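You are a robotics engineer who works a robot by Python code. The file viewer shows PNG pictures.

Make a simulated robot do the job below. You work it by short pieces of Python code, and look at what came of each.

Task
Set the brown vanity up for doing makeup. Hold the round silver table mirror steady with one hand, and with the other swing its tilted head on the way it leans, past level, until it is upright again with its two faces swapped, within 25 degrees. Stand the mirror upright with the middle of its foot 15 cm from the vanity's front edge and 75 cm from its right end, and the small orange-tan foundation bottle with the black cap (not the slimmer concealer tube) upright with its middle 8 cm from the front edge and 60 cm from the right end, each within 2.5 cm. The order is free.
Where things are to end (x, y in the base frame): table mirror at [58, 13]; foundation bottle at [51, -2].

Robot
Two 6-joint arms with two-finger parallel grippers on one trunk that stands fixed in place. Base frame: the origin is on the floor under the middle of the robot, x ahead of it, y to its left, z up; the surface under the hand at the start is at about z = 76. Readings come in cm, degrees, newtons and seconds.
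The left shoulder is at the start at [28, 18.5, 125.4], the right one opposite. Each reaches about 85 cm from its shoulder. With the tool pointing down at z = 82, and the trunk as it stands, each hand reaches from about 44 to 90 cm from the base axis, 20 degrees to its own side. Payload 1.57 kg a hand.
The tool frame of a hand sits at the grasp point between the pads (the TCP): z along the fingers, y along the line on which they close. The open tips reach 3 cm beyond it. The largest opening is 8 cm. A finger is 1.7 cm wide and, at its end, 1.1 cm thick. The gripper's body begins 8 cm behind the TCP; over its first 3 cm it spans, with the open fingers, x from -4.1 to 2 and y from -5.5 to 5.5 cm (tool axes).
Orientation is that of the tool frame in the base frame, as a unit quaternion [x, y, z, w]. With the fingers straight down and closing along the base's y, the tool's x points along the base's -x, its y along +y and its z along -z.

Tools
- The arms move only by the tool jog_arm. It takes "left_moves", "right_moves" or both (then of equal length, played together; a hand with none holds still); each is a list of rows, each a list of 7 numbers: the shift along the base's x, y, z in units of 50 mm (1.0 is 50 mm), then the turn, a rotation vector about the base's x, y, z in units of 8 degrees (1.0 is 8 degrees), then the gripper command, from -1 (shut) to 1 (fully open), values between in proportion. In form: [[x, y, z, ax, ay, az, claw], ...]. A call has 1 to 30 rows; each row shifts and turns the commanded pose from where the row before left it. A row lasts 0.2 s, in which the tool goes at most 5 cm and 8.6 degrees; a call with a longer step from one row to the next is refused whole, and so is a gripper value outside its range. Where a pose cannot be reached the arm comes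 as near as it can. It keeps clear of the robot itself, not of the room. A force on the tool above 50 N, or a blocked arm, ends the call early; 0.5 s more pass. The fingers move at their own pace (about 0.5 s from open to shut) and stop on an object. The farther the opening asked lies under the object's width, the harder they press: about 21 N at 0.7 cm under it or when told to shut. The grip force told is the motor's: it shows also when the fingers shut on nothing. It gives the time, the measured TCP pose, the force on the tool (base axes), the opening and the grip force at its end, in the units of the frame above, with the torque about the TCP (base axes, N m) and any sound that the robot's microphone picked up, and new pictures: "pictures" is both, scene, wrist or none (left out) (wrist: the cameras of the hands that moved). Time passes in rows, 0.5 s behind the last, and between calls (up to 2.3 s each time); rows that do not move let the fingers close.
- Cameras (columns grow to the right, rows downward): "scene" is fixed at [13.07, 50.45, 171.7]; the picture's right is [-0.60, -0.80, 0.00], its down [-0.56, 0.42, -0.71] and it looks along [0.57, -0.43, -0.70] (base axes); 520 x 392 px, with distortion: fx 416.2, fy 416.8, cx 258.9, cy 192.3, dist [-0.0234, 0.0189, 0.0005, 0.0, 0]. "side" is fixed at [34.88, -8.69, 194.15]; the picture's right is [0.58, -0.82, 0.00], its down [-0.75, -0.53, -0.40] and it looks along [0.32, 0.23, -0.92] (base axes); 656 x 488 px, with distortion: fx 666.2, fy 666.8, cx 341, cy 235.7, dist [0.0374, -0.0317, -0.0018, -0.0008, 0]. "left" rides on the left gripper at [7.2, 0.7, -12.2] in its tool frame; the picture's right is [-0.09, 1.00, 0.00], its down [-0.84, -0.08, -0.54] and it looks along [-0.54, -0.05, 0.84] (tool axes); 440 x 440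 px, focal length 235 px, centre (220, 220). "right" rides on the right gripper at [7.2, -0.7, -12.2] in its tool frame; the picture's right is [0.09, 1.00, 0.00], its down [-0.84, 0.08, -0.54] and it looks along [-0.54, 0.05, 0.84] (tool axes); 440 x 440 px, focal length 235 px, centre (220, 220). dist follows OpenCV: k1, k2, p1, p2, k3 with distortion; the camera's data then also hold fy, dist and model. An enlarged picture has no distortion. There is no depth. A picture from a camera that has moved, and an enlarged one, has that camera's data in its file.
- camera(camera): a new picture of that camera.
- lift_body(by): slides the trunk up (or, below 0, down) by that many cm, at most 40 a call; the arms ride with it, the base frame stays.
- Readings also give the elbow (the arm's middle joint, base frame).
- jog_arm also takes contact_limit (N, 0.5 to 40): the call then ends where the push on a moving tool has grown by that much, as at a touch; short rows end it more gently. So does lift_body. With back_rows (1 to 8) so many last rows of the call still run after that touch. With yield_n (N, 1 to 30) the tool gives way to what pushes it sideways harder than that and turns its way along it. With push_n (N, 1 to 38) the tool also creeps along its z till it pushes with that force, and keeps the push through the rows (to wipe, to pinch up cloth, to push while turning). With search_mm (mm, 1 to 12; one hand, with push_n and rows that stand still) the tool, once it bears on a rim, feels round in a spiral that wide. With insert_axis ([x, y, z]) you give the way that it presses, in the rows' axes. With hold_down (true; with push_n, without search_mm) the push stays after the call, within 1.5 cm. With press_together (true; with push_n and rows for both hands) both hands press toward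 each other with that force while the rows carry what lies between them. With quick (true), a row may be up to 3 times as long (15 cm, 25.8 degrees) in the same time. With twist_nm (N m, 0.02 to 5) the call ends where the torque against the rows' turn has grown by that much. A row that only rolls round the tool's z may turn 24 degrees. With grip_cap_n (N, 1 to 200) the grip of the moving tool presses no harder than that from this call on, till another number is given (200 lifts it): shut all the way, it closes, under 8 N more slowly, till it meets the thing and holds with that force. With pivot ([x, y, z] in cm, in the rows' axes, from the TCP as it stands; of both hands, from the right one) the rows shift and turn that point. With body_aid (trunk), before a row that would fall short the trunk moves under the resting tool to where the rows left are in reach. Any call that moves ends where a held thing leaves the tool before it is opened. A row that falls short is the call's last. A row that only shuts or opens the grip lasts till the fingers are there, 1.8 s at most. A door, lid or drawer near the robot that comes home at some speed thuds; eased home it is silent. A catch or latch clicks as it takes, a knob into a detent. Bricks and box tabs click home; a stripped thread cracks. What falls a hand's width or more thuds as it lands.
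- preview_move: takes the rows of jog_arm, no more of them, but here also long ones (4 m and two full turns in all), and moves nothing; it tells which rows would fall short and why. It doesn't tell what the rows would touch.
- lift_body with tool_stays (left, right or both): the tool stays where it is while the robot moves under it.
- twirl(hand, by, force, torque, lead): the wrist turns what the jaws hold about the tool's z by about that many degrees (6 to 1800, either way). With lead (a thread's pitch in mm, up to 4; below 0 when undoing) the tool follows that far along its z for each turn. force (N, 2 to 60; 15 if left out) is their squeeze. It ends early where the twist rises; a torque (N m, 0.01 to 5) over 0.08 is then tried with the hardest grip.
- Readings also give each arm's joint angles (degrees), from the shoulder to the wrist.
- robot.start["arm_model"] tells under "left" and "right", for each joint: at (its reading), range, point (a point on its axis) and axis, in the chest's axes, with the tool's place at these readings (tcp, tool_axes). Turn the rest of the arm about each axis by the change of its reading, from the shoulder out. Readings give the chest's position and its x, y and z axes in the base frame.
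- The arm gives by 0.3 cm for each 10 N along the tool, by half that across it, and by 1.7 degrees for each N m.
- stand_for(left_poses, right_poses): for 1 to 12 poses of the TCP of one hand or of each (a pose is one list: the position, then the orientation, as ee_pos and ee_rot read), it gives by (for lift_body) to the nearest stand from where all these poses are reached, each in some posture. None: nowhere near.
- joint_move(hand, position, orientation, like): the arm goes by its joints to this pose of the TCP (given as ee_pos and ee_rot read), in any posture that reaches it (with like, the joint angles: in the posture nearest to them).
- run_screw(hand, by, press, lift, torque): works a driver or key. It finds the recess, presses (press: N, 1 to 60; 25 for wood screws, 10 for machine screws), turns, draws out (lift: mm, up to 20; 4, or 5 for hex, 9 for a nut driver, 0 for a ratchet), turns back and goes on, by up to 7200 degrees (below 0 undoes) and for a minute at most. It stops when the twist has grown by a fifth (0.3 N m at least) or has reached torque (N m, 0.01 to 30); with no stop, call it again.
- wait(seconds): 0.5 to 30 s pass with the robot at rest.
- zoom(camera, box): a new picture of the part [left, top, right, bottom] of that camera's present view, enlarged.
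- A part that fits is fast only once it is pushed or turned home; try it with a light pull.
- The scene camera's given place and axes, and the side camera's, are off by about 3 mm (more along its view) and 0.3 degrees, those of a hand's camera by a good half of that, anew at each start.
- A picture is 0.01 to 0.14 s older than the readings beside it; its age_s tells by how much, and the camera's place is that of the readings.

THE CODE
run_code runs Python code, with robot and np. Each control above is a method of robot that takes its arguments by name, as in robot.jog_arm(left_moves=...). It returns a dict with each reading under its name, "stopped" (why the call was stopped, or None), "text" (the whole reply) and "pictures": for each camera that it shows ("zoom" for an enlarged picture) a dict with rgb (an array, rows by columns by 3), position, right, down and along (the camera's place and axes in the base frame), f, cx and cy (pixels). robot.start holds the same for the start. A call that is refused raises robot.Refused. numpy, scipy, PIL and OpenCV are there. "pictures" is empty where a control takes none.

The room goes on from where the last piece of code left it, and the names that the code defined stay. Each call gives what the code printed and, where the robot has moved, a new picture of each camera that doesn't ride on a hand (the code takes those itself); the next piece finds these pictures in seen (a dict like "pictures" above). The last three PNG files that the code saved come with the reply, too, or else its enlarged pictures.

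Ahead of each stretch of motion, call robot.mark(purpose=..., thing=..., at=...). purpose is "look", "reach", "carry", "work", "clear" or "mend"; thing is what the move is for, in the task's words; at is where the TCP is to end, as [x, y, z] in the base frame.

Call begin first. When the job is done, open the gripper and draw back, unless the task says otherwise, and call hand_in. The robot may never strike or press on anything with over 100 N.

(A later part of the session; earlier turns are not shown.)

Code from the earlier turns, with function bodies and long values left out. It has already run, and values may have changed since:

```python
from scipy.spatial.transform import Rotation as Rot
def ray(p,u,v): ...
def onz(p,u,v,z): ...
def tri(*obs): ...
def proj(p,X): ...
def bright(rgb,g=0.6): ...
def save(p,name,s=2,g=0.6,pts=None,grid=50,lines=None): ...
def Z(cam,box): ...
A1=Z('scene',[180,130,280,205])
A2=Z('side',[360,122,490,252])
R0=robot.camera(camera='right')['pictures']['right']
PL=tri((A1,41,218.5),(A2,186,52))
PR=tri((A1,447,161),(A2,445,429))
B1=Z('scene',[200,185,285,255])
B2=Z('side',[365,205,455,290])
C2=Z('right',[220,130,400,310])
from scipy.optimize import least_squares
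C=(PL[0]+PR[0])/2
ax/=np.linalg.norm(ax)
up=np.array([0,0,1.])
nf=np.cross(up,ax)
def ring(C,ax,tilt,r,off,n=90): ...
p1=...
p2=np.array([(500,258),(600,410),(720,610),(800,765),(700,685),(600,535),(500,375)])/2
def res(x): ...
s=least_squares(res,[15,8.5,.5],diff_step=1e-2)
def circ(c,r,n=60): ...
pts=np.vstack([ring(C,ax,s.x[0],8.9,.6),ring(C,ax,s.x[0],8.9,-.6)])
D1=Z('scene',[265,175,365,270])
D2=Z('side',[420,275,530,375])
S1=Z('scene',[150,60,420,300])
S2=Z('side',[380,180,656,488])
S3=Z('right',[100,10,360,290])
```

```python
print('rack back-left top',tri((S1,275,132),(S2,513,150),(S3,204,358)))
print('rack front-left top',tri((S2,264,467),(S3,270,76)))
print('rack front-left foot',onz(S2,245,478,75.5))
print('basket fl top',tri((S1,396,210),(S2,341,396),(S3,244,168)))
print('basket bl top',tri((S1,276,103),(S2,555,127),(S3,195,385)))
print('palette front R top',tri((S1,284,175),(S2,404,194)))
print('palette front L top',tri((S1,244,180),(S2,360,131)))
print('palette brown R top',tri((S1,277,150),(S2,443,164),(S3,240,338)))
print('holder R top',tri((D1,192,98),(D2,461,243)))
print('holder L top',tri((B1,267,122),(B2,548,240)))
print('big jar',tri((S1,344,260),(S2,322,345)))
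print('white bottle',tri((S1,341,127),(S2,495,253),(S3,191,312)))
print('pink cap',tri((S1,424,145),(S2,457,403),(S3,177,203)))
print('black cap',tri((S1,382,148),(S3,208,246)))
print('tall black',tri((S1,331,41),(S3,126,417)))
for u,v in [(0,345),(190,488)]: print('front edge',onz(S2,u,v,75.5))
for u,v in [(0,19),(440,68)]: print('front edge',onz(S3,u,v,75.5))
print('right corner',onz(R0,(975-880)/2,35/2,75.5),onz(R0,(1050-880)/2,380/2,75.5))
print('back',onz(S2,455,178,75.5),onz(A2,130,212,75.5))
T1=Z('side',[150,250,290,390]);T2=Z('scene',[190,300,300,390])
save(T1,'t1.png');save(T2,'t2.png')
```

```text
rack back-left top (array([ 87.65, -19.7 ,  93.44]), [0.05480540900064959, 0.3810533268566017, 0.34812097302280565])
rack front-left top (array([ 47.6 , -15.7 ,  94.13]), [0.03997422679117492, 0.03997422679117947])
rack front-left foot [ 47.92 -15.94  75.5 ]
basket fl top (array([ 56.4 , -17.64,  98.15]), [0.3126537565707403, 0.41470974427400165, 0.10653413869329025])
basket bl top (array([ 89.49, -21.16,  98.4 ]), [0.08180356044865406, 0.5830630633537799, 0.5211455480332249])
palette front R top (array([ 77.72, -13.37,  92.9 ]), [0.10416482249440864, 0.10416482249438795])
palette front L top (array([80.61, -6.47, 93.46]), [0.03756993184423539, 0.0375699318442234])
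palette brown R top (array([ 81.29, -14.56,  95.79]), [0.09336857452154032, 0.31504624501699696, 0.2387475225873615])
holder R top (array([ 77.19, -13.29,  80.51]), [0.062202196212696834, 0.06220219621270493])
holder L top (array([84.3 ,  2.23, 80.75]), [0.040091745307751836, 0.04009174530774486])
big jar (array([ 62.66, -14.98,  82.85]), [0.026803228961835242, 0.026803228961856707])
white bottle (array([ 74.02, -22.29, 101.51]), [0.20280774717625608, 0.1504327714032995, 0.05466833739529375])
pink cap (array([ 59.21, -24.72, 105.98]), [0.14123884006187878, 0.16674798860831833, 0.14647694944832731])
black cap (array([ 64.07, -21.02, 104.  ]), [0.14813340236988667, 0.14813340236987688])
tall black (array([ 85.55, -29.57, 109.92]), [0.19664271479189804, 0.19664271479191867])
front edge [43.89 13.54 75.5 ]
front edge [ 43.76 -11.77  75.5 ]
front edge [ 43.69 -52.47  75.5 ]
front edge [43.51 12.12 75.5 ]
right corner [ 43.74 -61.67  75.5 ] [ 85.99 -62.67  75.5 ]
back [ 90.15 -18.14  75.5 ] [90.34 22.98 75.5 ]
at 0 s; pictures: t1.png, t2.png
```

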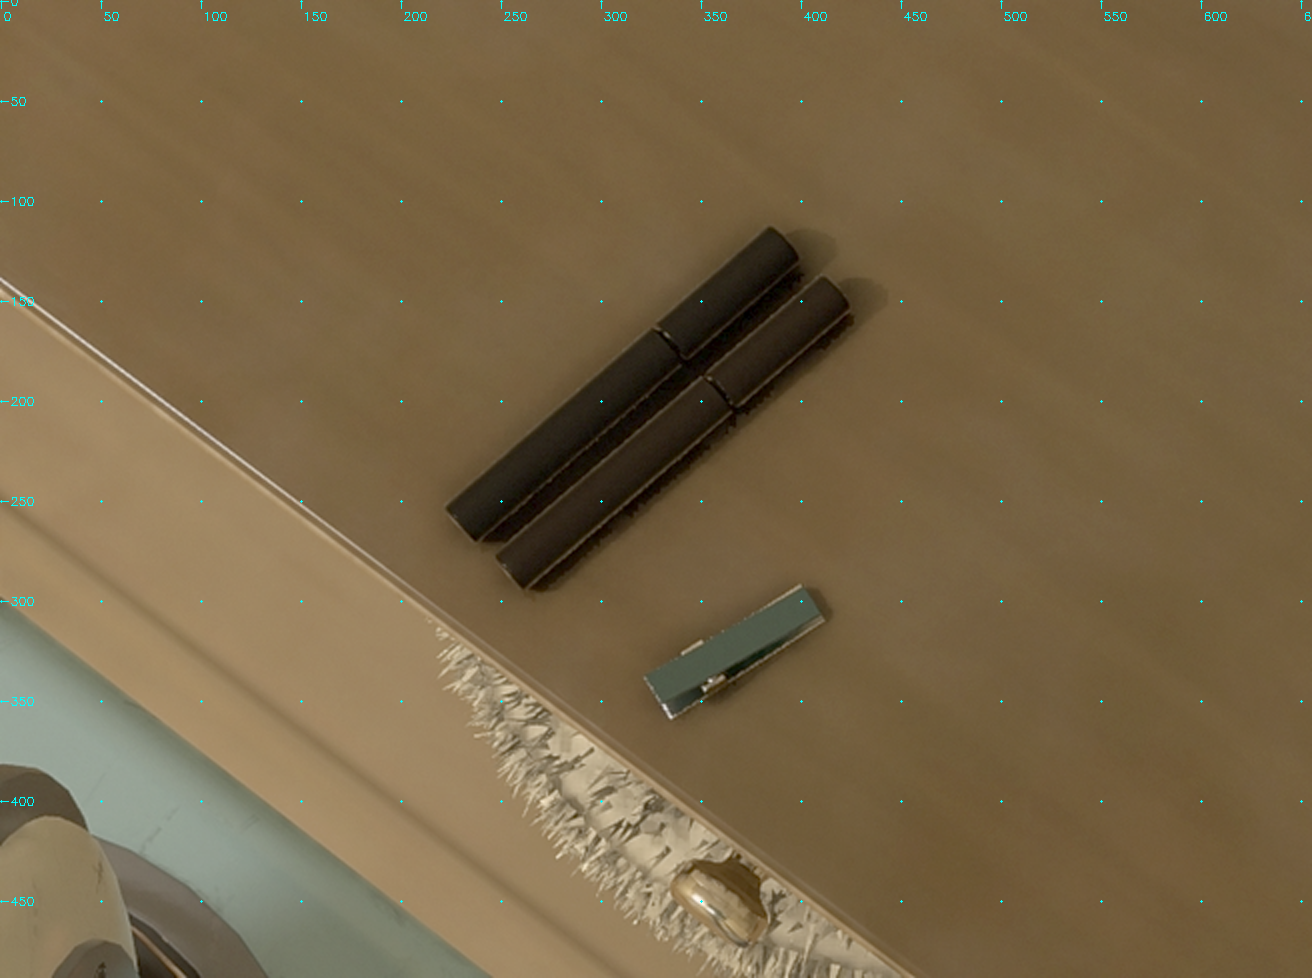

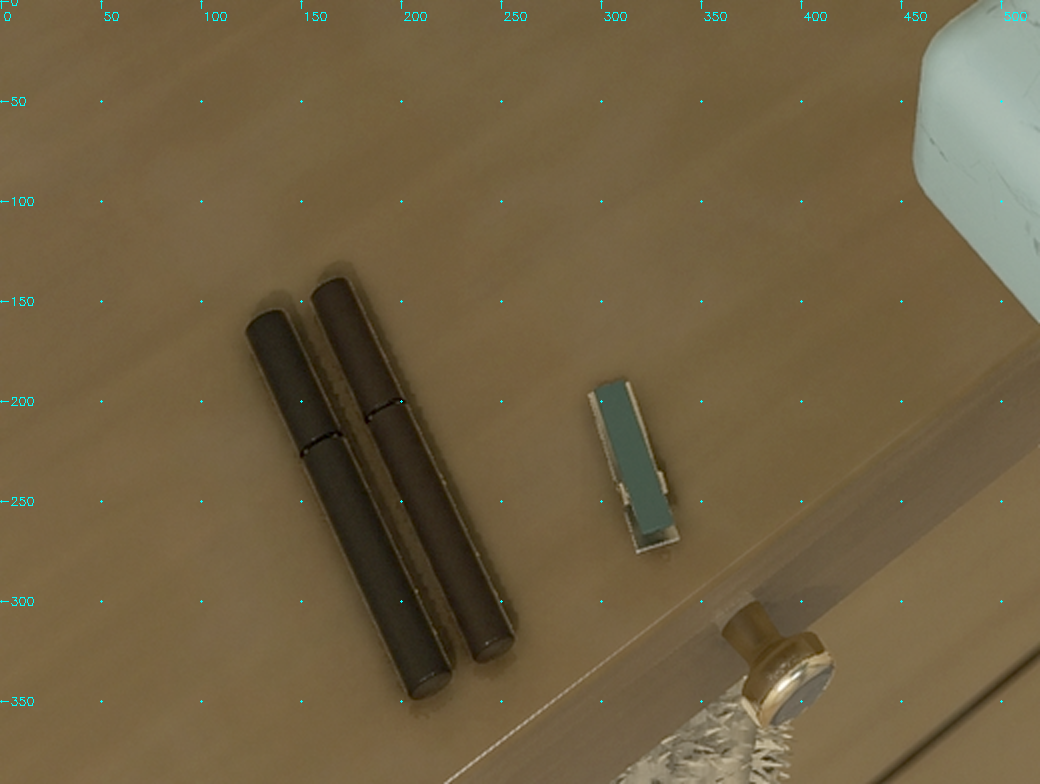

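```python
print('pen',tri((T1,256,286),(T2,247,324)),tri((T1,417,146),(T2,163,145)))
print('clip',tri((T1,406,301),(T2,305,191)))
print('foot radius',[np.linalg.norm(onz(B2,u,v,76.3)[:2]-[81.05,9]) for u,v in [(126,260),(487,260),(305,85),(310,418)]])
print('brush cup', tri((S1,80,288),(robot.start['pictures']['side'],351,168)))
AM=robot.start['arm_model']
def fk(hand,q,chest=np.array([28.1,-0.11,125.41])):
    m=AM[hand];R=np.eye(3);t=np.zeros(3);pts=[]
    for i in range(7):
        a=np.array(m['axis'][i]);p=np.array(m['point'][i])
        pts.append(R@p+t+chest)
        if np.linalg.norm(a)<.5: continue
        r=Rot.from_rotvec(a/np.linalg.norm(a)*np.radians(q[i]-m['at'][i])).as_matrix()
        t=t+R@(p-r@p);R=R@r
    return R@np.array(m['tcp'])+t+chest,R@np.array(m['tool_axes']).T,np.array(pts)
idx=[0,1,3,4,5,6]
def ik(hand,p,R,q0,cz=125.41):
    m=AM[hand];rg=np.array(m['range'])[idx];ch=np.array([28.1,-0.11,cz])
    def full(x):
        q=np.zeros(7);q[idx]=x;return q
    def f(x):
        pp,RR,_=fk(hand,full(x),ch)
        return np.r_[pp-p,20*Rot.from_matrix(RR@R.T).as_rotvec()]
    s=least_squares(f,np.clip(np.array(q0,float)[idx],rg[:,0]+.01,rg[:,1]-.01),bounds=(rg[:,0],rg[:,1]),max_nfev=60)
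    return full(s.x),np.linalg.norm(s.fun)
def ori(yaw,pitch,roll=0):
    # fingers point toward azimuth yaw, pitch degrees below level; roll 0: camera on top, jaws level
    y,p=np.radians([yaw,pitch])
    z=np.array([np.cos(y)*np.cos(p),np.sin(y)*np.cos(p),-np.sin(p)]);yy=np.array([-np.sin(y),np.cos(y),0]);x=np.cross(yy,z)
    return np.stack([x,yy,z],1)@Rot.from_euler('z',roll,degrees=True).as_matrix()
print(ori(0,90))
print(fk('left',AM['left']['at']))
save(robot.start['pictures']['scene'],'sc.png',s=3);save(robot.start['pictures']['side'],'sd.png',s=2)
```

```text
pen (array([45.84, 30.6 , 76.01]), [0.10980055410957347, 0.10980055410957337]) (array([56.73, 28.59, 76.02]), [0.043586354957420186, 0.043586354957442106])
clip (array([49.79, 23.8 , 75.92]), [0.05644975895655483, 0.05644975895654858])
foot radius [np.float64(5.869980678519709), np.float64(6.105788086940183), np.float64(6.189553494879154), np.float64(5.752791340756208)]
brush cup (array([85.77, 25.21, 82.87]), [0.6608865583065237, 0.6608865583065276])
[[-1.  0.  0.]
 [ 0.  1.  0.]
 [-0.  0. -1.]]
(array([ 53.22,  33.2 , 143.23]), array([[-1.,  0.,  0.],
       [ 0.,  1.,  0.],
       [ 0.,  0., -1.]]), array([[ 28.09,  18.39, 115.42],
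       [ 28.09,  18.39, 125.42],
       [ 27.36,  17.96, 135.24],
       [ 28.71,  18.76, 158.47],
       [ 36.29,  23.22, 163.18],
       [ 53.22,  33.19, 165.73],
       [ 53.22,  33.19, 158.73]]))
at 0 s; pictures: sc.png, sd.png
```

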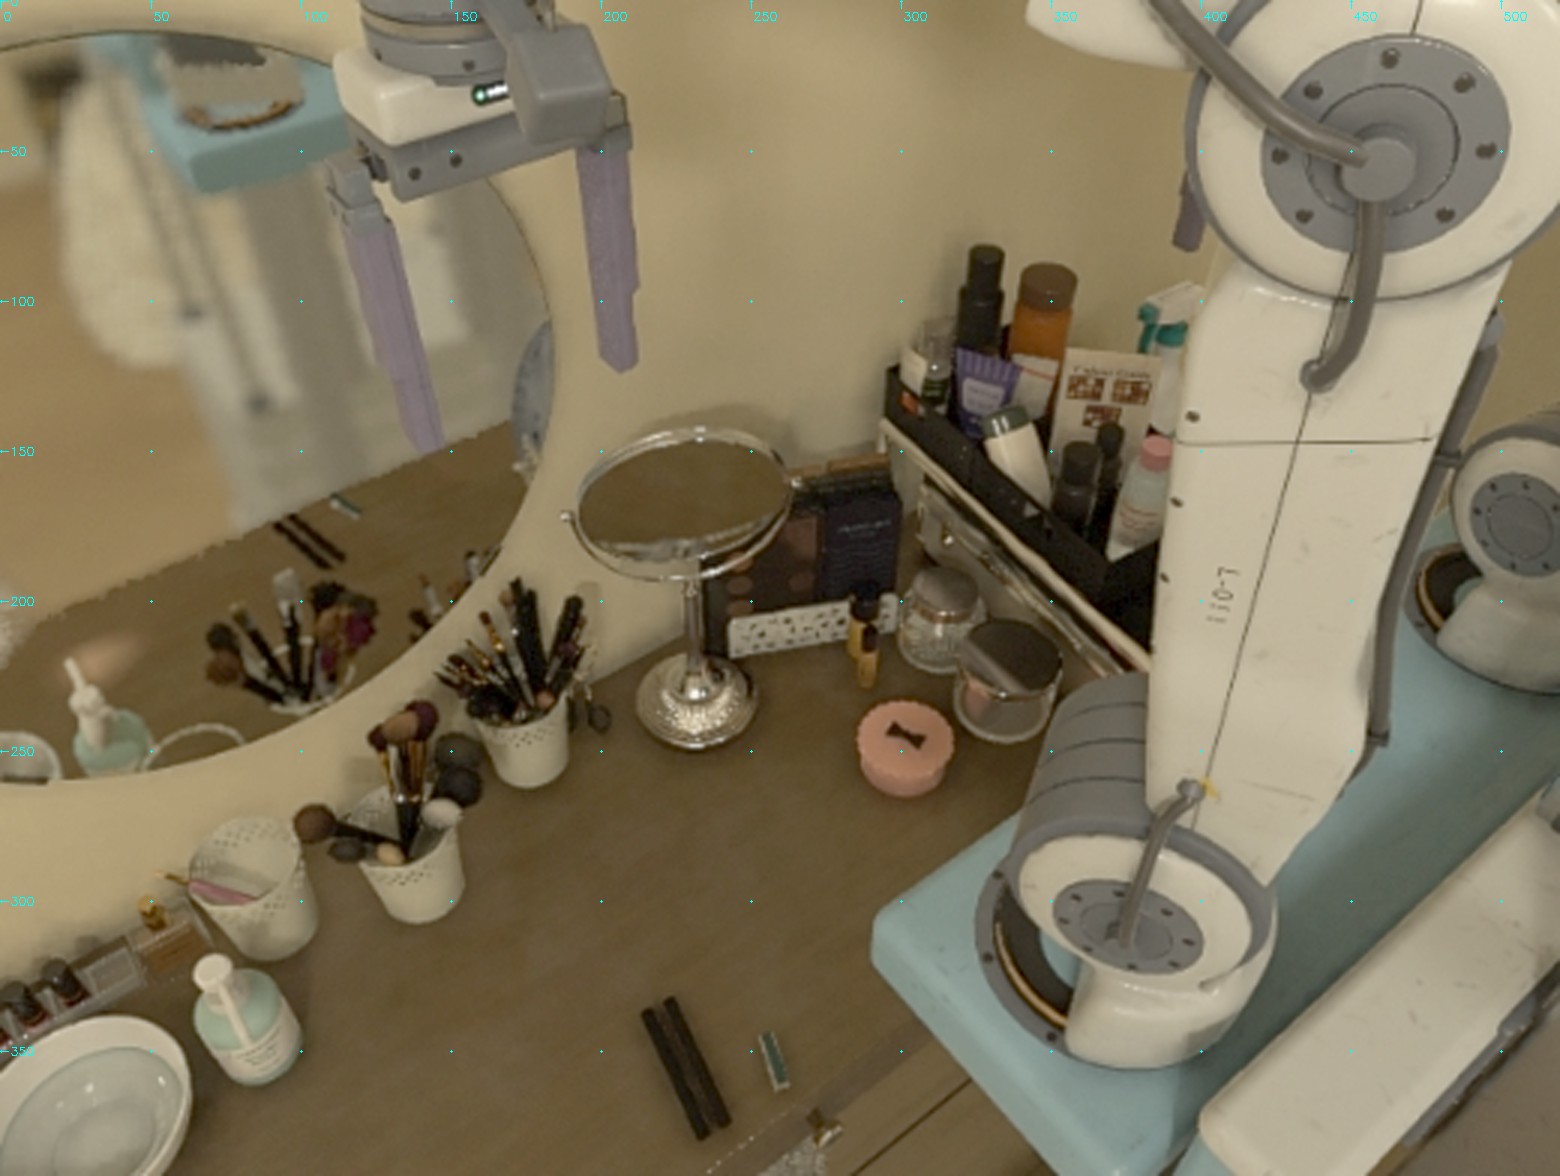

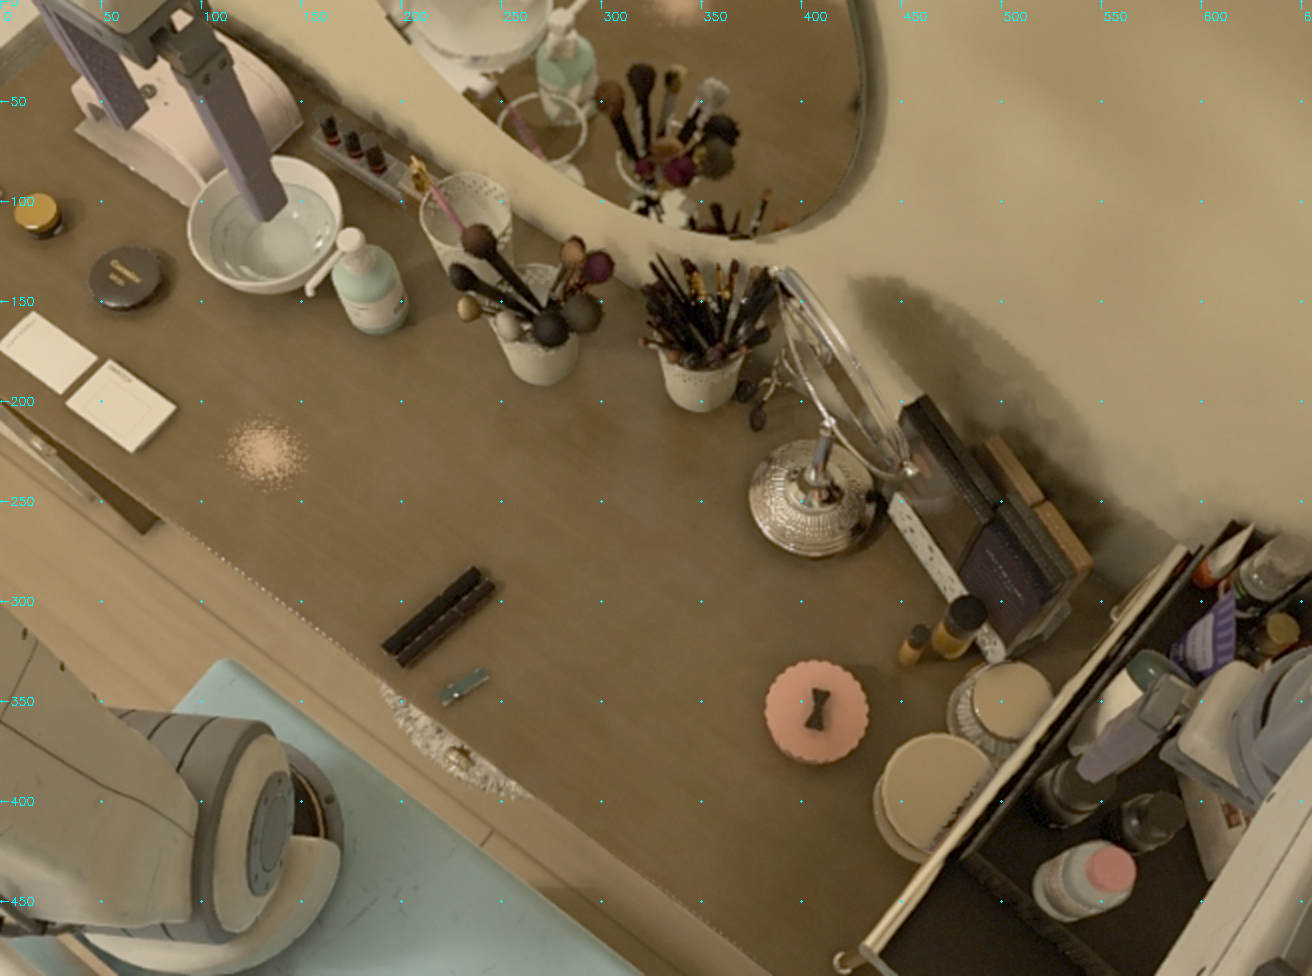

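```python
G1=Z('scene',[60,0,270,160]);G2=Z('side',[0,0,170,128]);G3=Z('side',[510,290,656,420])
st=robot.start
def pose(r,h): return np.array(r[h+'_ee_pos'],float),Rot.from_quat(r[h+'_ee_rot']).as_matrix()
def boxpts(lo,hi,step=.5):
    o=[]
    for i in range(3):
        j,k=[a for a in range(3) if a!=i]
        for a in (lo[j],hi[j]):
            for b in (lo[k],hi[k]):
                for t in np.linspace(lo[i],hi[i],max(2,int((hi[i]-lo[i])/step)+1)):
                    p=np.zeros(3);p[i]=t;p[j]=a;p[k]=b;o.append(p)
    return np.array(o)
gp=np.vstack([boxpts([-.85,4,-8],[.85,5.1,3]),boxpts([-.85,-5.1,-8],[.85,-4,3]),boxpts([-4.1,-5.5,-11],[2,5.5,-8]),[[7.2,.7,-12.2]]])
p,R=pose(st,'left');save(G1,'g1.png',pts=gp@R.T+p);save(G2,'g2.png',pts=gp@R.T+p)
p,R=pose(st,'right');save(G3,'g3.png',pts=gp@R.T+p)
print('platform corner',tri((st['pictures']['scene'],292,305),(st['pictures']['side'],111,330)))
```

```text
platform corner (array([ 36.24,  26.57, 115.24]), [0.0562423590837107, 0.05624235908372002])
at 0 s; pictures: g1.png, g2.png, g3.png
```

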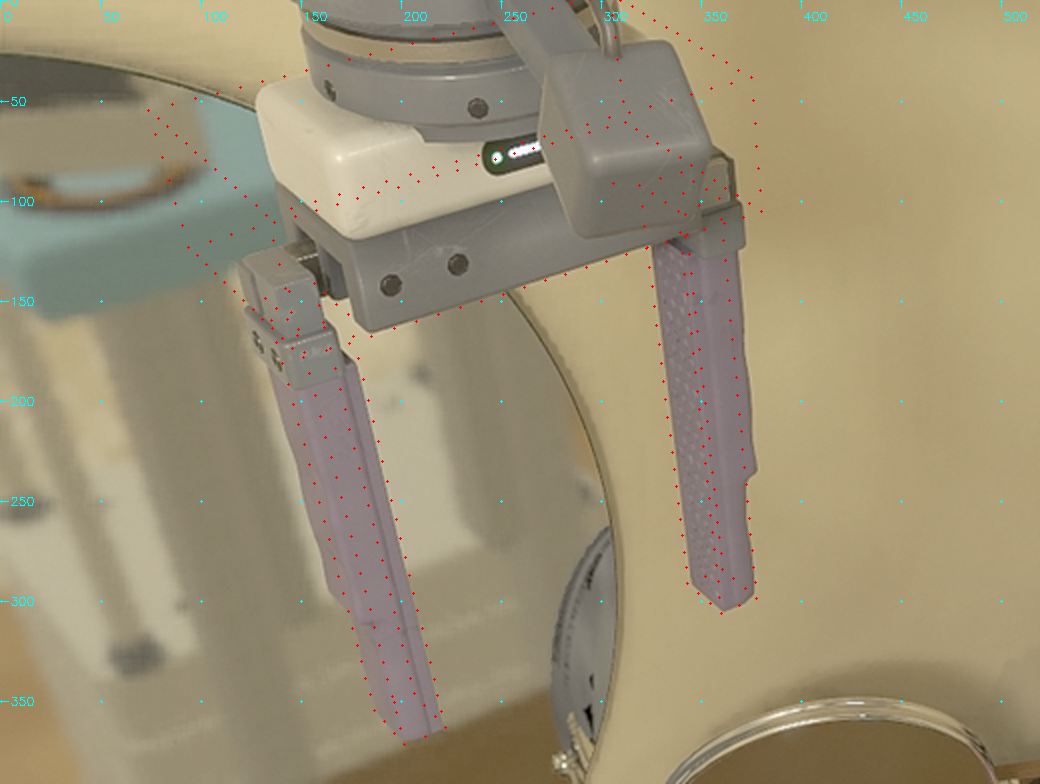

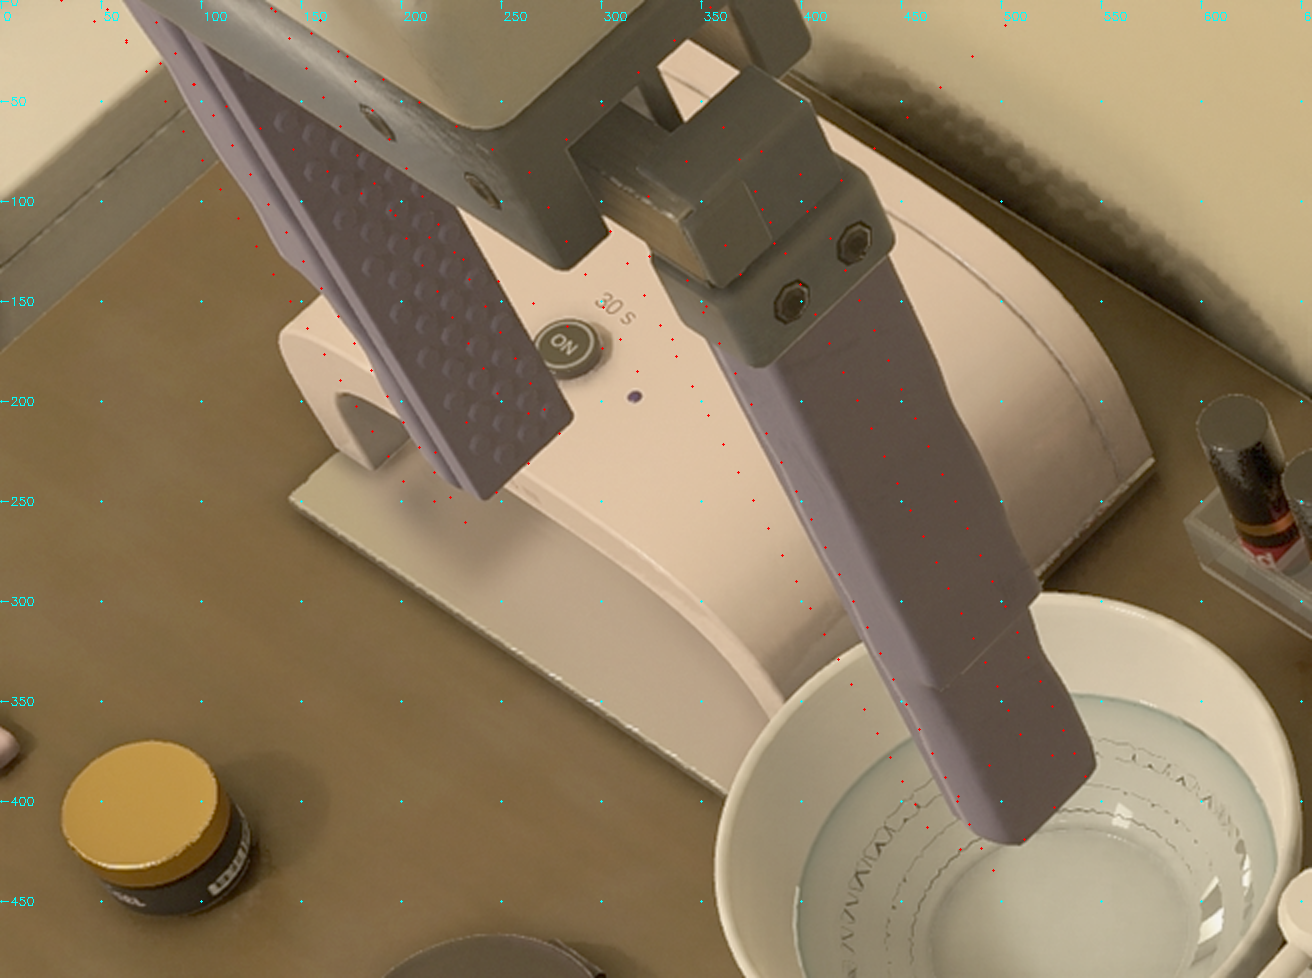

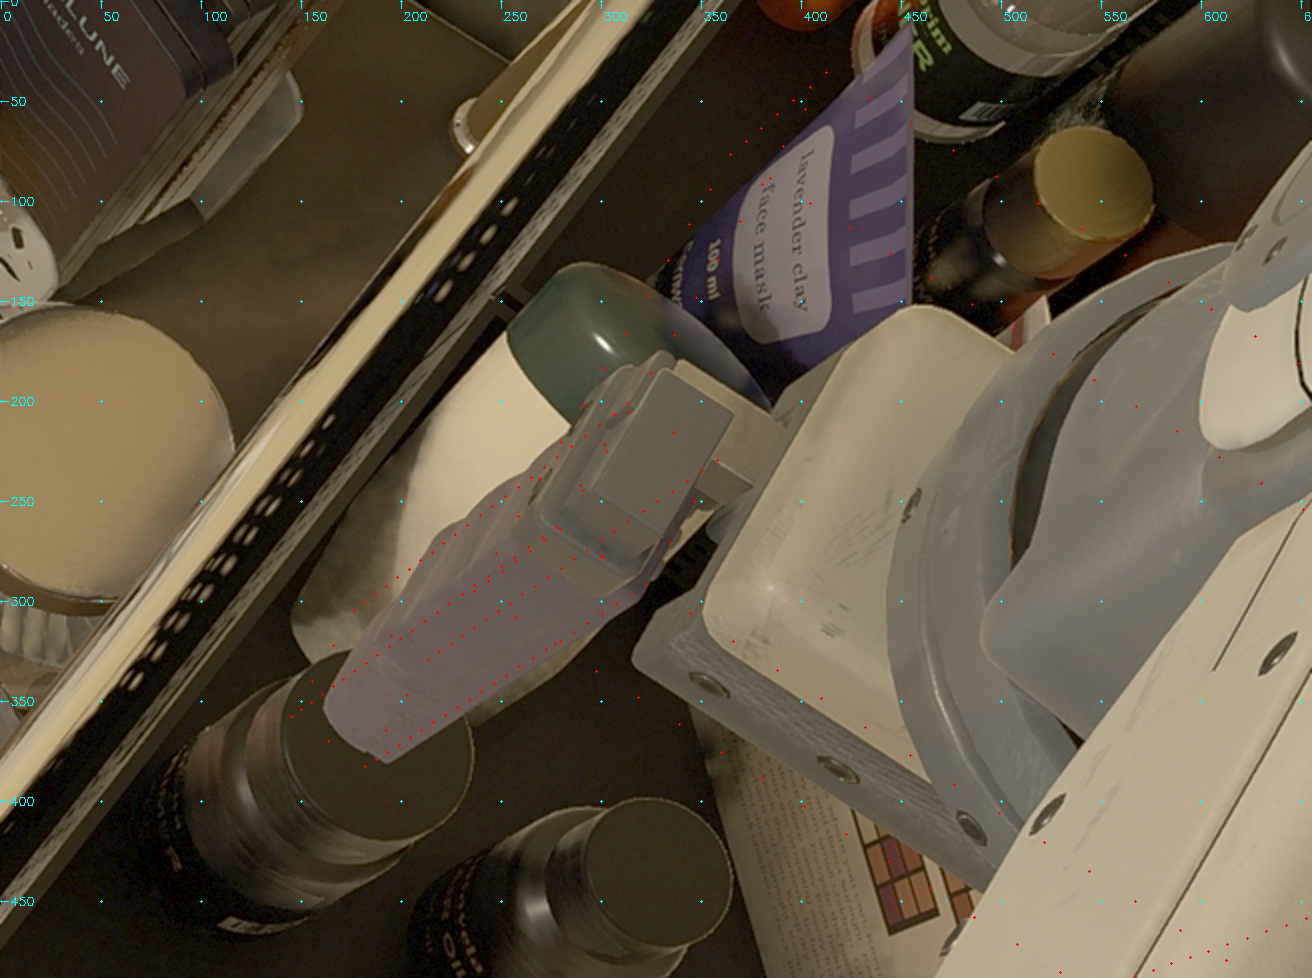

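```python
sc,sd=st['pictures']['scene'],st['pictures']['side']
for n,a,b in [('cup2 foot',(139,298),(272,178)),('cup1 foot',(177,254),(350,191)),('white',(147,271),(255,162)),('blk',(153,262),(275,163)),('grey',(152,251),(292,157)),('brown',(105,274),(239,120)),('tan',(130,284),(234,154))]:
    print(n,tri((sc,*a),(sd,*b)))
TZ=75.5
def cyl(c,r,z0,z1,r1=None,cap=True):
    r1=r if r1 is None else r1;o=[]
    n=max(2,int((z1-z0)/1.)+1)
    for t in np.linspace(0,1,n):
        rr=r+(r1-r)*t;o.append(circ([c[0],c[1],z0+(z1-z0)*t],rr,max(12,int(rr*6))))
    if cap:
        for rr in np.arange(0,r1,1.5): o.append(circ([c[0],c[1],z1],rr,max(2,int(rr*4))))
    return np.vstack(o)
def quad(p,a,b,s=1.):
    p,a,b=map(np.array,(p,a,b))
    return np.array([p+a*i+b*j for i in np.linspace(0,1,int(np.linalg.norm(a)/s)+2) for j in np.linspace(0,1,int(np.linalg.norm(b)/s)+2)])
def mframe(yaw):
    y=np.radians(yaw);return np.array([-np.sin(y),np.cos(y),0]),np.array([-np.cos(y),-np.sin(y),0])
PZ=102.8
def headpts(xy,yaw,th):
    a,f=mframe(yaw);c=np.array([*xy,PZ])
    return np.vstack([ring(c,a,th,r,o,int(r*7)+1) for r in (8.9,7.5,6,4,2) for o in (.6,-.6)])
def yokepts(xy,yaw):
    a,f=mframe(yaw);c=np.array([*xy,PZ]);t=np.linspace(0,np.pi,40)[:,None]
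    return np.vstack([c+9.8*(np.cos(t)*a-np.sin(t)*up)+o*f for o in(.3,-.3)]+[c+s*10.4*a+.5*k for s in(1,-1) for k in (f,-f,up,-up)])
ENV={'rack':np.vstack([quad([47,-15.2,94.6],[41,-4.1,0],[-2,-20,0],1.5),quad([56.4,-17.3,94],[33,-3.5,0],[0,0,4.4]),quad([47,-15.2,TZ],[41,-4.1,0],[0,0,19],2)]),
'rackitems':np.vstack([cyl([59.2,-24.7],2.6,94,106.2),cyl([64,-21],2,94,104.2),cyl([74,-22.3],2.7,94,102.5),cyl([80,-24],3,94,104),cyl([85.5,-29.5],2.5,94,110),cyl([86,-24],2.2,94,104),cyl([71,-30],5,94,108),cyl([80,-33],3.5,94,109)]),
'palettes':np.vstack([quad([77.3,-13.5,TZ],[8.2,18,0],[0.2,-.1,18.2],.7),quad([77.5,-13.6,93.7],[8.2,18,0],[4,-1.8,2.5])]),
'holder':quad([77.0,-13.3,TZ],[7.1,15.5,0],[0,0,5.3],.5),
'swab':np.vstack([cyl([72.8,-15.9],4.4,TZ,81.3),cyl([72.8,-15.9],3.4,81.3,83.4)]),'jar':cyl([62.6,-15],5,TZ,83),'pink':cyl([63.6,-2.8],4.6,TZ,80),
'conc':cyl([73.15,-6.4],.85,TZ,83.6),
'cup1':cyl([85,25],4,TZ,94,7.5),'cup2':cyl([80,37.5],4,TZ,94,9.5),'soap':cyl([76,54],3.5,TZ,90)}
def sdbox(P,lo,hi):
    lo,hi=np.array(lo),np.array(hi);q=np.abs(P-(lo+hi)/2)-(hi-lo)/2
    return np.linalg.norm(np.maximum(q,0),axis=1)+np.minimum(q.max(1),0)
def sdcap(P,a,b,r):
    a,b=np.array(a,float),np.array(b,float);t=np.clip((P-a)@(b-a)/((b-a)@(b-a)+1e-9),0,1)
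    return np.linalg.norm(P-a-t[:,None]*(b-a),axis=1)-r
def parts(hand,q,w,P,cz=125.41):
    p,R,J=fk(hand,q,np.array([28.1,-0.11,cz]));T=(P-p)@R;Ta=T.copy();Ta[:,1]=np.abs(Ta[:,1])
    dr=np.stack([np.hypot(T[:,0],T[:,1])-3.8,np.abs(T[:,2]+17)-6],1)
    return {'finger':np.minimum(sdbox(Ta,[-.85,w/2,-1],[.85,w/2+1.1,3]),sdbox(Ta,[-1.1,w/2,-10],[1.1,w/2+1.5,-.5])).min(),
     'body':sdbox(T,[-4.1,-4.2,-12],[2,4.2,-8]).min(),
     'neck':(np.linalg.norm(np.maximum(dr,0),axis=1)+np.minimum(dr.max(1),0)).min(),
     'cam':min(sdcap(T,[7.6,0,-13],[7.6,0,-13.1],2.7).min(),sdcap(T,[7.6,0,-13],[3,0,-15],1.5).min()),
     'fore':min(sdcap(P,J[5],J[4],4.2).min(),sdcap(P,J[4],J[3],5).min()),'upper':sdcap(P,J[1],J[3],5.).min()}
def armspheres(hand,q,cz=125.41):
    p,R,J=fk(hand,q,np.array([28.1,-0.11,cz]));S=[]
    for a,b,r in [(J[1],J[3],5),(J[3],J[4],5),(J[4],J[5],4.2),(J[5],p-11*R[:,2],4.5),(p-8*R[:,2],p+2*R[:,2],2)]:
        S+=[[*(a+(b-a)*t),r] for t in np.linspace(0,1,6)]
    S.append([*(p+R@[7.6,0,-13]),2.7]);return np.array(S)
PLAT=np.vstack([quad([36.3,-27,111.5],[0,54,0],[0,0,3.8],1.5)])
def report(hand,q,w,env,thr=3,cz=125.41):
    o=[]
    for k,P in env.items():
        d=parts(hand,q,w,P,cz)
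        o+=[f'{n}-{k}:{v:.1f}' for n,v in d.items() if v<thr]
    return ' '.join(o)
M0=np.array([80.9,9.0]);MG=np.array([58.4,13.])
def sweep(xy,yaw): return np.vstack([headpts(xy,yaw,t)[:126] for t in range(0,180,10)])
for hand,azs in (('left',(-30,-45,-60,-75)),('right',(25,40,55))):
  for az in azs:
    for pit in (20,30,40):
        R=ori(az,pit);p=np.array([*MG,86])-1.0*R[:,2]
        q,e=ik(hand,p,R,[30 if hand=='left' else -40,90,0,120,0,-90,0])
        print(hand,az,pit,q.round(0),round(e,2),report(hand,q,1.4,{**ENV,'sweep':sweep(MG,0),'yoke':yokepts(MG,-10),'plat':PLAT},4.5))
```

```text
cup2 foot (array([79.39, 40.21, 73.9 ]), [0.06302661521062351, 0.06302661521064205])
cup1 foot (array([85.76, 25.25, 74.53]), [0.09720156200202412, 0.09720156200202977])
white (array([73.6 , 37.51, 90.9 ]), [0.2513184404359854, 0.2513184404359829])
blk (array([75.96, 35.01, 89.71]), [0.24588488192000774, 0.2458848819200108])
grey (array([79.06, 33.55, 89.41]), [0.006404519778843303, 0.006404519778878376])
brown (array([79.01, 45.57, 90.44]), [0.2068493622220704, 0.2068493622220773])
tan (array([73.12, 42.03, 90.14]), [0.11366199051694134, 0.11366199051691414])
left -30 20 [ 27. 100.   0. 128. -53. -99. -39.] 0.0 body-sweep:3.2 upper-plat:2.1
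left -30 30 [ 21.  93.   0. 134. -42. -94. -35.] 0.0 body-sweep:1.6 neck-sweep:2.4 fore-sweep:3.4 body-yoke:3.7 upper-plat:3.6
left -30 40 [ 14.  86.   0. 139. -32. -86. -29.] 0.0 finger-sweep:2.9 body-sweep:-0.1 neck-sweep:0.2 fore-sweep:1.8 finger-yoke:3.8 body-yoke:2.3
left -45 20 [ 35.  94.   0. 123. -70. -80. -37.] 0.0 body-sweep:3.2 body-yoke:4.0 upper-plat:3.1
left -45 30 [ 29.  88.   0. 129. -60. -75. -37.] 0.0 body-sweep:1.6 neck-sweep:2.5 finger-yoke:4.4 body-yoke:2.4 upper-plat:4.5
left -45 40 [ 23.  81.   0. 134. -49. -69. -35.] 0.0 finger-sweep:2.9 body-sweep:-0.1 neck-sweep:0.3 fore-sweep:4.2 finger-yoke:3.3 body-yoke:0.9 neck-yoke:4.3
left -60 20 [ 35.  90.   0. 115. -86. -70. -27.] 0.0 body-sweep:3.2 body-yoke:3.1 upper-plat:4.0
left -60 30 [ 31.  84.   0. 122. -77. -63. -29.] 0.0 body-sweep:1.6 neck-sweep:2.5 finger-yoke:4.1 body-yoke:1.4 neck-yoke:4.1
left -60 40 [ 26.  78.   0. 128. -67. -56. -31.] 0.0 finger-sweep:2.9 body-sweep:-0.1 neck-sweep:0.3 finger-yoke:2.8 body-yoke:-0.2 neck-yoke:2.5
left -75 20 [  33.   88.    0.  106. -102.  -66.  -15.] 0.0 body-sweep:3.2 body-yoke:2.6 upper-plat:4.4
left -75 30 [ 30.  81.   0. 114. -96. -57. -18.] 0.0 body-sweep:1.6 neck-sweep:2.5 finger-yoke:3.8 body-yoke:0.9 neck-yoke:2.6
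left -75 40 [ 25.  76.   0. 120. -87. -49. -20.] 0.0 finger-sweep:2.9 body-sweep:-0.1 neck-sweep:0.3 finger-yoke:2.3 body-yoke:-0.7 neck-yoke:0.8
right 25 20 [-65.  89.   0. 114.  37. -88.  15.] 0.0 body-sweep:3.2 body-yoke:4.0 fore-plat:0.4 upper-plat:3.0
right 25 30 [-63.  82.   0. 119.  33. -77.  13.] 0.0 body-sweep:1.6 neck-sweep:2.4 finger-yoke:4.4 body-yoke:2.4 fore-plat:1.8
right 25 40 [-60.  76.   0. 121.  29. -64.  10.] 0.0 finger-sweep:2.9 body-sweep:-0.1 neck-sweep:0.2 fore-sweep:4.0 finger-yoke:3.3 body-yoke:0.9 neck-yoke:4.3 fore-plat:3.1
right 40 20 [-52.  91.   0. 118.  12. -98.   6.] 0.0 body-sweep:3.2 fore-sweep:1.7 body-yoke:3.1 upper-plat:3.3
right 40 30 [-52.  84.   0. 122.  10. -85.   5.] 0.0 body-sweep:1.6 neck-sweep:2.5 fore-sweep:3.2 finger-yoke:4.1 body-yoke:1.4 neck-yoke:4.1
right 40 40 [-50.  76.   0. 124.   9. -70.   4.] 0.0 finger-sweep:2.9 body-sweep:-0.1 neck-sweep:0.3 fore-sweep:3.2 finger-yoke:2.8 body-yoke:-0.2 neck-yoke:2.5
right 55 20 [-37.  91.   0. 117. -17. -97.  -8.] 0.0 body-sweep:3.2 fore-sweep:2.2 body-yoke:2.6 fore-yoke:3.2 upper-plat:3.8
right 55 30 [-39.  83.   0. 122. -14. -84.  -7.] 0.0 body-sweep:1.6 neck-sweep:2.4 fore-sweep:3.4 finger-yoke:3.8 body-yoke:0.9 neck-yoke:2.6 fore-yoke:4.0
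right 55 40 [-40.  76.   0. 124. -12. -69.  -5.] 0.0 finger-sweep:2.9 body-sweep:-0.2 neck-sweep:0.3 fore-sweep:3.3 finger-yoke:2.3 body-yoke:-0.7 neck-yoke:0.8 fore-yoke:3.9
at 0 s; pictures: none, as the robot has not moved
```

```python
import time
ENV['cup2']=np.vstack([cyl([79,40],4,TZ,92,9.5)])
for az in (-45,-52,-58,-65):
  for back in (1,9):
    R=ori(az,23);p=np.array([*M0,86])-back*R[:,2]
    q,e=ik('left',p,R,[30,90,0,90,-60,-60,0])
    print(az,back,q.round(0),round(e,2),report('left',q,6,{**ENV,'head':headpts(M0,-25,14),'yoke':yokepts(M0,-25),'plat':PLAT},6))
def tipcorners(w=0): return np.array([[x,y,3] for x in(-.85,.85) for y in(-1.05-w/2,1.05+w/2)])
def pushpose(xy,yaw,th,R,r=6.5,la=-1,gap=0):
    a,f=mframe(yaw);c=np.array([*xy,PZ]);t=np.radians(th)
    e=up*np.cos(t)+f*np.sin(t);m=-f*np.cos(t)+up*np.sin(t)
    K=(tipcorners()-[0,0,3])@R.T
    tip=c+r*e+la*a+m*(0.55+gap-(K@m).min())
    return tip-3*R[:,2],m
t0=time.time()
for yaw,laz in((-10,-42),(0,-35),(-20,-45)):
  RL=ori(laz,23);qL,_=ik('left',np.array([*MG,86])-RL[:,2],RL,[30,90,0,120,-60,-80,-30]);SL=armspheres('left',qL)
  for th in (14,90,140,180):
    out=[];q=np.array([-45,20,0,120,0,20,0.])
    hp=np.vstack([headpts(MG,yaw,th)[:126],yokepts(MG,yaw)])
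    for az in (20,35,50,65,80):
      for pit in ((85,70) if th==14 else (75,60,45) if th<170 else (50,40,30,20)):
        R=ori(az,pit);p,m=pushpose(MG,yaw,th,R)
        if R[:,2]@m>-.1: continue
        qq,e=ik('right',p,R,[-45,40,0,130,0,10 if pit>70 else -30,0])
        if e>.05: continue
        d=parts('right',qq,0,hp);d.pop('finger');c1=min(d.values())
        c2=min(parts('right',qq,0,PLAT).values())
        S=armspheres('right',qq);c3=(np.linalg.norm(S[:,None,:3]-SL[None,:,:3],axis=2)-S[:,None,3]-SL[None,:,3]).min()
        out.append((round(min(c1,c2,c3),1),az,pit,round(c1,1),round(c2,1),round(c3,1),round(R[:,2]@m,2),qq.round(0)))
    out.sort(key=lambda x:-x[0])
    for o in out[:4]: print(yaw,th,*o)
print(time.time()-t0)
```

```text
-45 1 [  9.  86.   0.  91. -55. -65.   2.] 0.0 finger-palettes:5.2 finger-cup1:2.8 body-cup1:2.5 neck-cup1:3.7 finger-yoke:5.3 body-yoke:4.8 upper-plat:4.8
-45 9 [ 19.  80.   0. 105. -62. -69.  -4.] 0.0 finger-cup1:2.8 body-cup1:4.4 finger-yoke:5.8 upper-plat:5.7
-52 1 [ 11.  87.   0.  86. -66. -64.   7.] 0.0 finger-palettes:4.8 finger-cup1:1.6 body-cup1:1.4 neck-cup1:2.3 cam-cup1:5.8 fore-cup1:5.8 neck-cup2:5.3 fore-cup2:4.9 body-head:5.9 finger-yoke:5.2 body-yoke:4.2 upper-plat:4.7
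-52 9 [ 21.  81.   0.  98. -74. -66.   2.] 0.0 finger-cup1:1.5 body-cup1:2.6 neck-cup1:4.9 finger-cup2:5.7 body-cup2:5.0 neck-cup2:5.3 finger-yoke:5.6 upper-plat:5.6
-58 1 [ 12.  88.   0.  80. -75. -64.  12.] 0.0 finger-palettes:4.4 finger-cup1:0.7 body-cup1:0.3 neck-cup1:1.1 cam-cup1:4.2 fore-cup1:4.1 neck-cup2:3.3 fore-cup2:2.9 body-head:5.4 finger-yoke:5.1 body-yoke:3.7 upper-plat:4.5
-58 9 [ 22.  82.   0.  91. -83. -66.   8.] 0.0 finger-cup1:0.3 body-cup1:1.1 neck-cup1:3.2 finger-cup2:4.5 body-cup2:3.4 neck-cup2:3.2 cam-cup2:4.2 fore-cup2:4.1 finger-yoke:5.4 upper-plat:5.5
-65 1 [ 13.  90.   0.  73. -86. -65.  19.] 0.0 finger-palettes:4.0 finger-cup1:-0.1 body-cup1:-0.6 neck-cup1:-0.4 cam-cup1:2.5 fore-cup1:2.1 neck-cup2:1.3 fore-cup2:0.9 body-head:4.8 finger-yoke:5.0 body-yoke:3.1 upper-plat:4.2
-65 9 [ 23.  84.   0.  82. -94. -67.  16.] 0.0 finger-cup1:-0.7 body-cup1:-0.5 neck-cup1:1.2 cam-cup1:5.7 finger-cup2:3.5 body-cup2:1.9 neck-cup2:1.2 cam-cup2:1.7 fore-cup2:2.4 finger-yoke:5.3 upper-plat:5.2
-10 14 8.0 20 85 8.9 8.0 12.0 -0.17 [-47.  27.   0. 108.  -3.  40.  29.]
-10 14 8.0 35 85 8.9 8.0 12.4 -0.18 [-46.  27.   0. 109.  -1.  40.  12.]
-10 14 8.0 50 85 9.0 8.0 12.7 -0.2 [-45.  27.   0. 109.   1.  40.  -6.]
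-10 14 8.0 65 85 9.0 8.0 12.9 -0.22 [-44.  27.   0. 109.   3.  40. -23.]
-10 90 8.0 65 75 10.3 8.0 9.3 -0.97 [-51.  27.   0. 129.  20.  11. -33.]
-10 90 8.0 80 75 10.3 8.0 9.3 -0.97 [-48.  27.   0. 127.  32.  15. -62.]
-10 90 8.0 80 60 8.9 8.0 9.5 -0.87 [-42.  27.   0. 138. -63. -20.  27.]
-10 90 7.1 80 45 7.1 8.0 9.6 -0.71 [-34.  33.   0. 146. -47. -44.   1.]
-10 140 5.6 50 75 6.1 6.7 5.6 -0.72 [-52.  35.   0. 128. -16.   2.  18.]
-10 140 5.3 50 60 6.1 5.3 5.6 -0.75 [-52.  37.   0. 140.   2. -27.  -0.]
-10 140 5.3 65 75 5.3 8.0 5.6 -0.67 [-49.  35.   0. 128.  58.   5. -73.]
-10 140 4.7 65 60 4.7 8.0 5.7 -0.66 [-46.  37.   0. 140. -22. -26.   3.]
-10 180 2.2 50 20 2.2 3.2 5.6 -0.47 [ -44.   75.    0.  142.   -6. -106.   -4.]
-10 180 1.6 50 30 1.6 2.4 5.7 -0.43 [-44.  65.   0. 145.  -5. -89.  -3.]
-10 180 1.2 35 50 1.2 2.6 5.6 -0.45 [-55.  47.   0. 140.  18. -47.   3.]
-10 180 0.7 20 50 2.5 0.7 5.5 -0.56 [-63.  47.   0. 136.  40. -42.   3.]
0 14 8.0 20 85 8.8 8.0 11.0 -0.16 [-47.  27.   0. 108.  -3.  40.  29.]
0 14 8.0 35 85 8.9 8.0 11.4 -0.17 [-46.  27.   0. 108.  -1.  40.  12.]
0 14 8.0 50 85 8.9 8.0 11.7 -0.19 [-45.  27.   0. 108.   1.  40.  -6.]
0 14 8.0 65 85 9.0 8.0 12.0 -0.21 [-44.  27.   0. 108.   3.  40. -23.]
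0 90 8.0 65 75 10.3 8.0 9.5 -0.97 [-50.  26.   0. 131.  24.  10. -38.]
0 90 8.0 80 75 10.3 8.0 9.5 -0.97 [-47.  26.   0. 129.  35.  14. -67.]
0 90 8.0 80 60 8.9 8.0 9.7 -0.87 [-40.  26.   0. 140. -63. -21.  25.]
0 90 6.7 65 60 9.1 6.7 9.6 -0.87 [-46.  25.   0. 143. -30. -19.  12.]
0 140 5.8 50 75 6.2 6.8 5.8 -0.75 [-51.  35.   0. 130. -15.   1.  16.]
0 140 5.8 65 75 6.1 8.0 5.8 -0.7 [-48.  35.   0. 129.  68.   5. -84.]
0 140 5.6 65 60 5.6 8.0 5.8 -0.72 [-44.  37.   0. 141. -23. -27.   2.]
0 140 5.3 50 60 7.1 5.3 5.7 -0.8 [-51.  36.   0. 142.   1. -28.  -0.]
0 180 3.4 50 20 3.7 3.4 5.7 -0.6 [ -43.   75.    0.  142.   -7. -106.   -5.]
0 180 2.5 50 30 2.8 2.5 5.7 -0.56 [-43.  65.   0. 145.  -6. -89.  -3.]
0 180 2.1 35 50 2.1 2.8 5.6 -0.53 [-54.  47.   0. 141.  17. -47.   3.]
0 180 1.6 50 40 1.6 3.7 5.7 -0.49 [-44.  55.   0. 145.  -5. -70.  -2.]
-20 14 8.0 20 85 8.9 8.0 12.2 -0.18 [-47.  27.   0. 109.  -3.  40.  29.]
-20 14 8.0 35 85 8.9 8.0 12.6 -0.19 [-46.  26.   0. 109.  -1.  40.  12.]
-20 14 8.0 50 85 9.0 8.0 12.8 -0.21 [-45.  26.   0. 109.   1.  39.  -5.]
-20 14 8.0 50 70 8.7 8.0 14.0 -0.11 [-44.  20.   0. 125.   7.  16. -12.]
-20 90 8.0 65 75 10.3 8.0 9.0 -0.97 [-52.  28.   0. 127.  17.  12. -29.]
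-20 90 8.0 80 75 10.3 8.0 9.0 -0.97 [-49.  28.   0. 125.  30.  15. -59.]
-20 90 8.0 80 60 8.9 8.0 9.2 -0.87 [-43.  27.   0. 137. -64. -20.  29.]
-20 90 6.9 80 45 6.9 8.0 9.3 -0.71 [-36.  33.   0. 145. -45. -43.   2.]
-20 140 5.2 50 75 5.7 6.8 5.2 -0.69 [-53.  36.   0. 126. -14.   3.  17.]
-20 140 5.2 50 60 5.2 5.2 5.2 -0.69 [-53.  37.   0. 139.   4. -26.  -1.]
-20 140 4.8 65 75 4.8 8.0 5.3 -0.64 [-50.  36.   0. 126.  47.   5. -61.]
-20 140 4.7 35 75 6.1 4.7 5.2 -0.73 [-56.  36.   0. 126. -51.   7.  71.]
-20 180 0.8 50 20 0.8 3.1 5.5 -0.32 [ -45.   75.    0.  141.   -5. -106.   -3.]
-20 180 0.6 20 50 1.6 0.6 5.3 -0.49 [-63.  47.   0. 135.  41. -42.   3.]
-20 180 0.5 50 30 0.5 2.3 5.5 -0.3 [-45.  65.   0. 144.  -4. -89.  -2.]
-20 180 0.4 35 50 0.4 2.5 5.4 -0.37 [-56.  47.   0. 140.  18. -47.   3.]
2.255013942718506
at 0 s; pictures: none, as the robot has not moved
```

```python
from scipy.optimize import minimize
MG=np.array([58.5,13.])
def evalpush(yaw,th,x,verbose=False):
    az,pit,roll,r,la=x
    R=ori(az,pit,roll);p,m=pushpose(MG,yaw,th,R,r,la)
    qq,e=ik('right',p,R,[-45,50,0,135,0,-50,0])
    hp=np.vstack([headpts(MG,yaw,th),yokepts(MG,yaw)])
    d=parts('right',qq,0,hp);d.pop('finger');c1=min(d.values());c2=min(parts('right',qq,0,PLAT).values())
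    if verbose: print(yaw,th,np.round(x,1),qq.round(0),round(e,2),{k:round(v,1) for k,v in d.items()},round(c2,1),round(R[:,2]@m,2))
    return -min(c1,c2)+5*e+.5*max(0,qq[3]-143)+.3*max(0,abs(qq[5])-100)+2*max(0,np.hypot(r,la)-6.6)+2*max(0,5.5-r)+.002*abs(roll)
for yaw in (-8,-15):
    for x0 in ([40,40,0,6,0],[45,22,0,6,0],[20,55,0,6,0],[35,45,60,6,0],[35,45,-60,6,0]):
        s=minimize(lambda x:evalpush(yaw,180,x),x0,method='Nelder-Mead',options=dict(maxfev=200,initial_simplex=np.vstack([x0,np.array(x0)+np.diag([8,8,20,.4,1])])))
        evalpush(yaw,180,s.x,True)
E1=Z('scene',[135,185,215,265]);E2=Z('side',[310,120,400,210])
save(E1,'e1.png',pts=circ([85,25,94],7.5));save(E2,'e2.png',pts=circ([85,25,94],7.5))
E3=Z('left',[165,175,235,245]);save(E3,'e3.png',pts=circ([85,25,94],7.5))
```

```text
-8 180 [ 32.4  48.6 -41.4   5.5   2.4] [-59.  46.   0. 135.  26. -42. -41.] 0.0 {'body': np.float64(2.8), 'neck': np.float64(4.7), 'cam': np.float64(6.6), 'fore': np.float64(11.3), 'upper': np.float64(32.0)} 2.8 -0.5
-8 180 [ 49.5  21.9 -22.    6.3   0.6] [ -47.   71.    0.  141.   -3. -100.  -23.] 0.0 {'body': np.float64(2.9), 'neck': np.float64(5.0), 'cam': np.float64(8.3), 'fore': np.float64(10.4), 'upper': np.float64(18.2)} 2.9 -0.5
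-8 180 [-15.9  55.4  -9.7   6.2   1.9] [-68.  50.   0. 110. 111. -37. -44.] 0.0 {'body': np.float64(3.5), 'neck': np.float64(5.4), 'cam': np.float64(11.8), 'fore': np.float64(12.1), 'upper': np.float64(31.6)} 3.5 -0.56
-8 180 [19.7 53.5 33.1  5.5  3.6] [-63.  45.   0. 126.  54. -31.  21.] 0.0 {'body': np.float64(3.0), 'neck': np.float64(4.8), 'cam': np.float64(11.2), 'fore': np.float64(11.3), 'upper': np.float64(32.6)} 3.4 -0.53
-8 180 [ 19.2  54.5 -57.8   6.5   0.9] [-62.  46.   0. 130.  47. -32. -63.] 0.0 {'body': np.float64(2.9), 'neck': np.float64(4.8), 'cam': np.float64(6.7), 'fore': np.float64(11.2), 'upper': np.float64(32.4)} 2.9 -0.52
-15 180 [ 16.5  52.6 -54.9   5.5   3.7] [-64.  46.   0. 124.  59. -31. -69.] 0.0 {'body': np.float64(3.0), 'neck': np.float64(4.9), 'cam': np.float64(6.2), 'fore': np.float64(11.3), 'upper': np.float64(32.2)} 3.0 -0.52
-15 180 [ 47.5  22.4 -23.2   6.6   0.2] [ -49.   72.    0.  141.    1. -100.  -22.] 0.0 {'body': np.float64(2.3), 'neck': np.float64(4.3), 'cam': np.float64(8.0), 'fore': np.float64(10.2), 'upper': np.float64(18.1)} 2.3 -0.43
-15 180 [-8.7 54.6  7.6  5.5  3.6] [-68.  49.   0. 110. 105. -36. -28.] 0.0 {'body': np.float64(3.6), 'neck': np.float64(5.6), 'cam': np.float64(12.0), 'fore': np.float64(12.5), 'upper': np.float64(31.6)} 3.7 -0.58
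-15 180 [-9.4 55.1  5.4  6.   2.9] [-67.  49.   0. 111. 105. -35. -28.] 0.0 {'body': np.float64(3.5), 'neck': np.float64(5.5), 'cam': np.float64(11.9), 'fore': np.float64(12.2), 'upper': np.float64(31.5)} 3.5 -0.57
-15 180 [ 30.3  47.3 -37.5   5.5   3.6] [-61.  47.   0. 132.  31. -42. -38.] 0.0 {'body': np.float64(2.5), 'neck': np.float64(4.2), 'cam': np.float64(5.8), 'fore': np.float64(10.6), 'upper': np.float64(31.5)} 2.6 -0.48
at 0 s; pictures: e1.png, e2.png, e3.png
```

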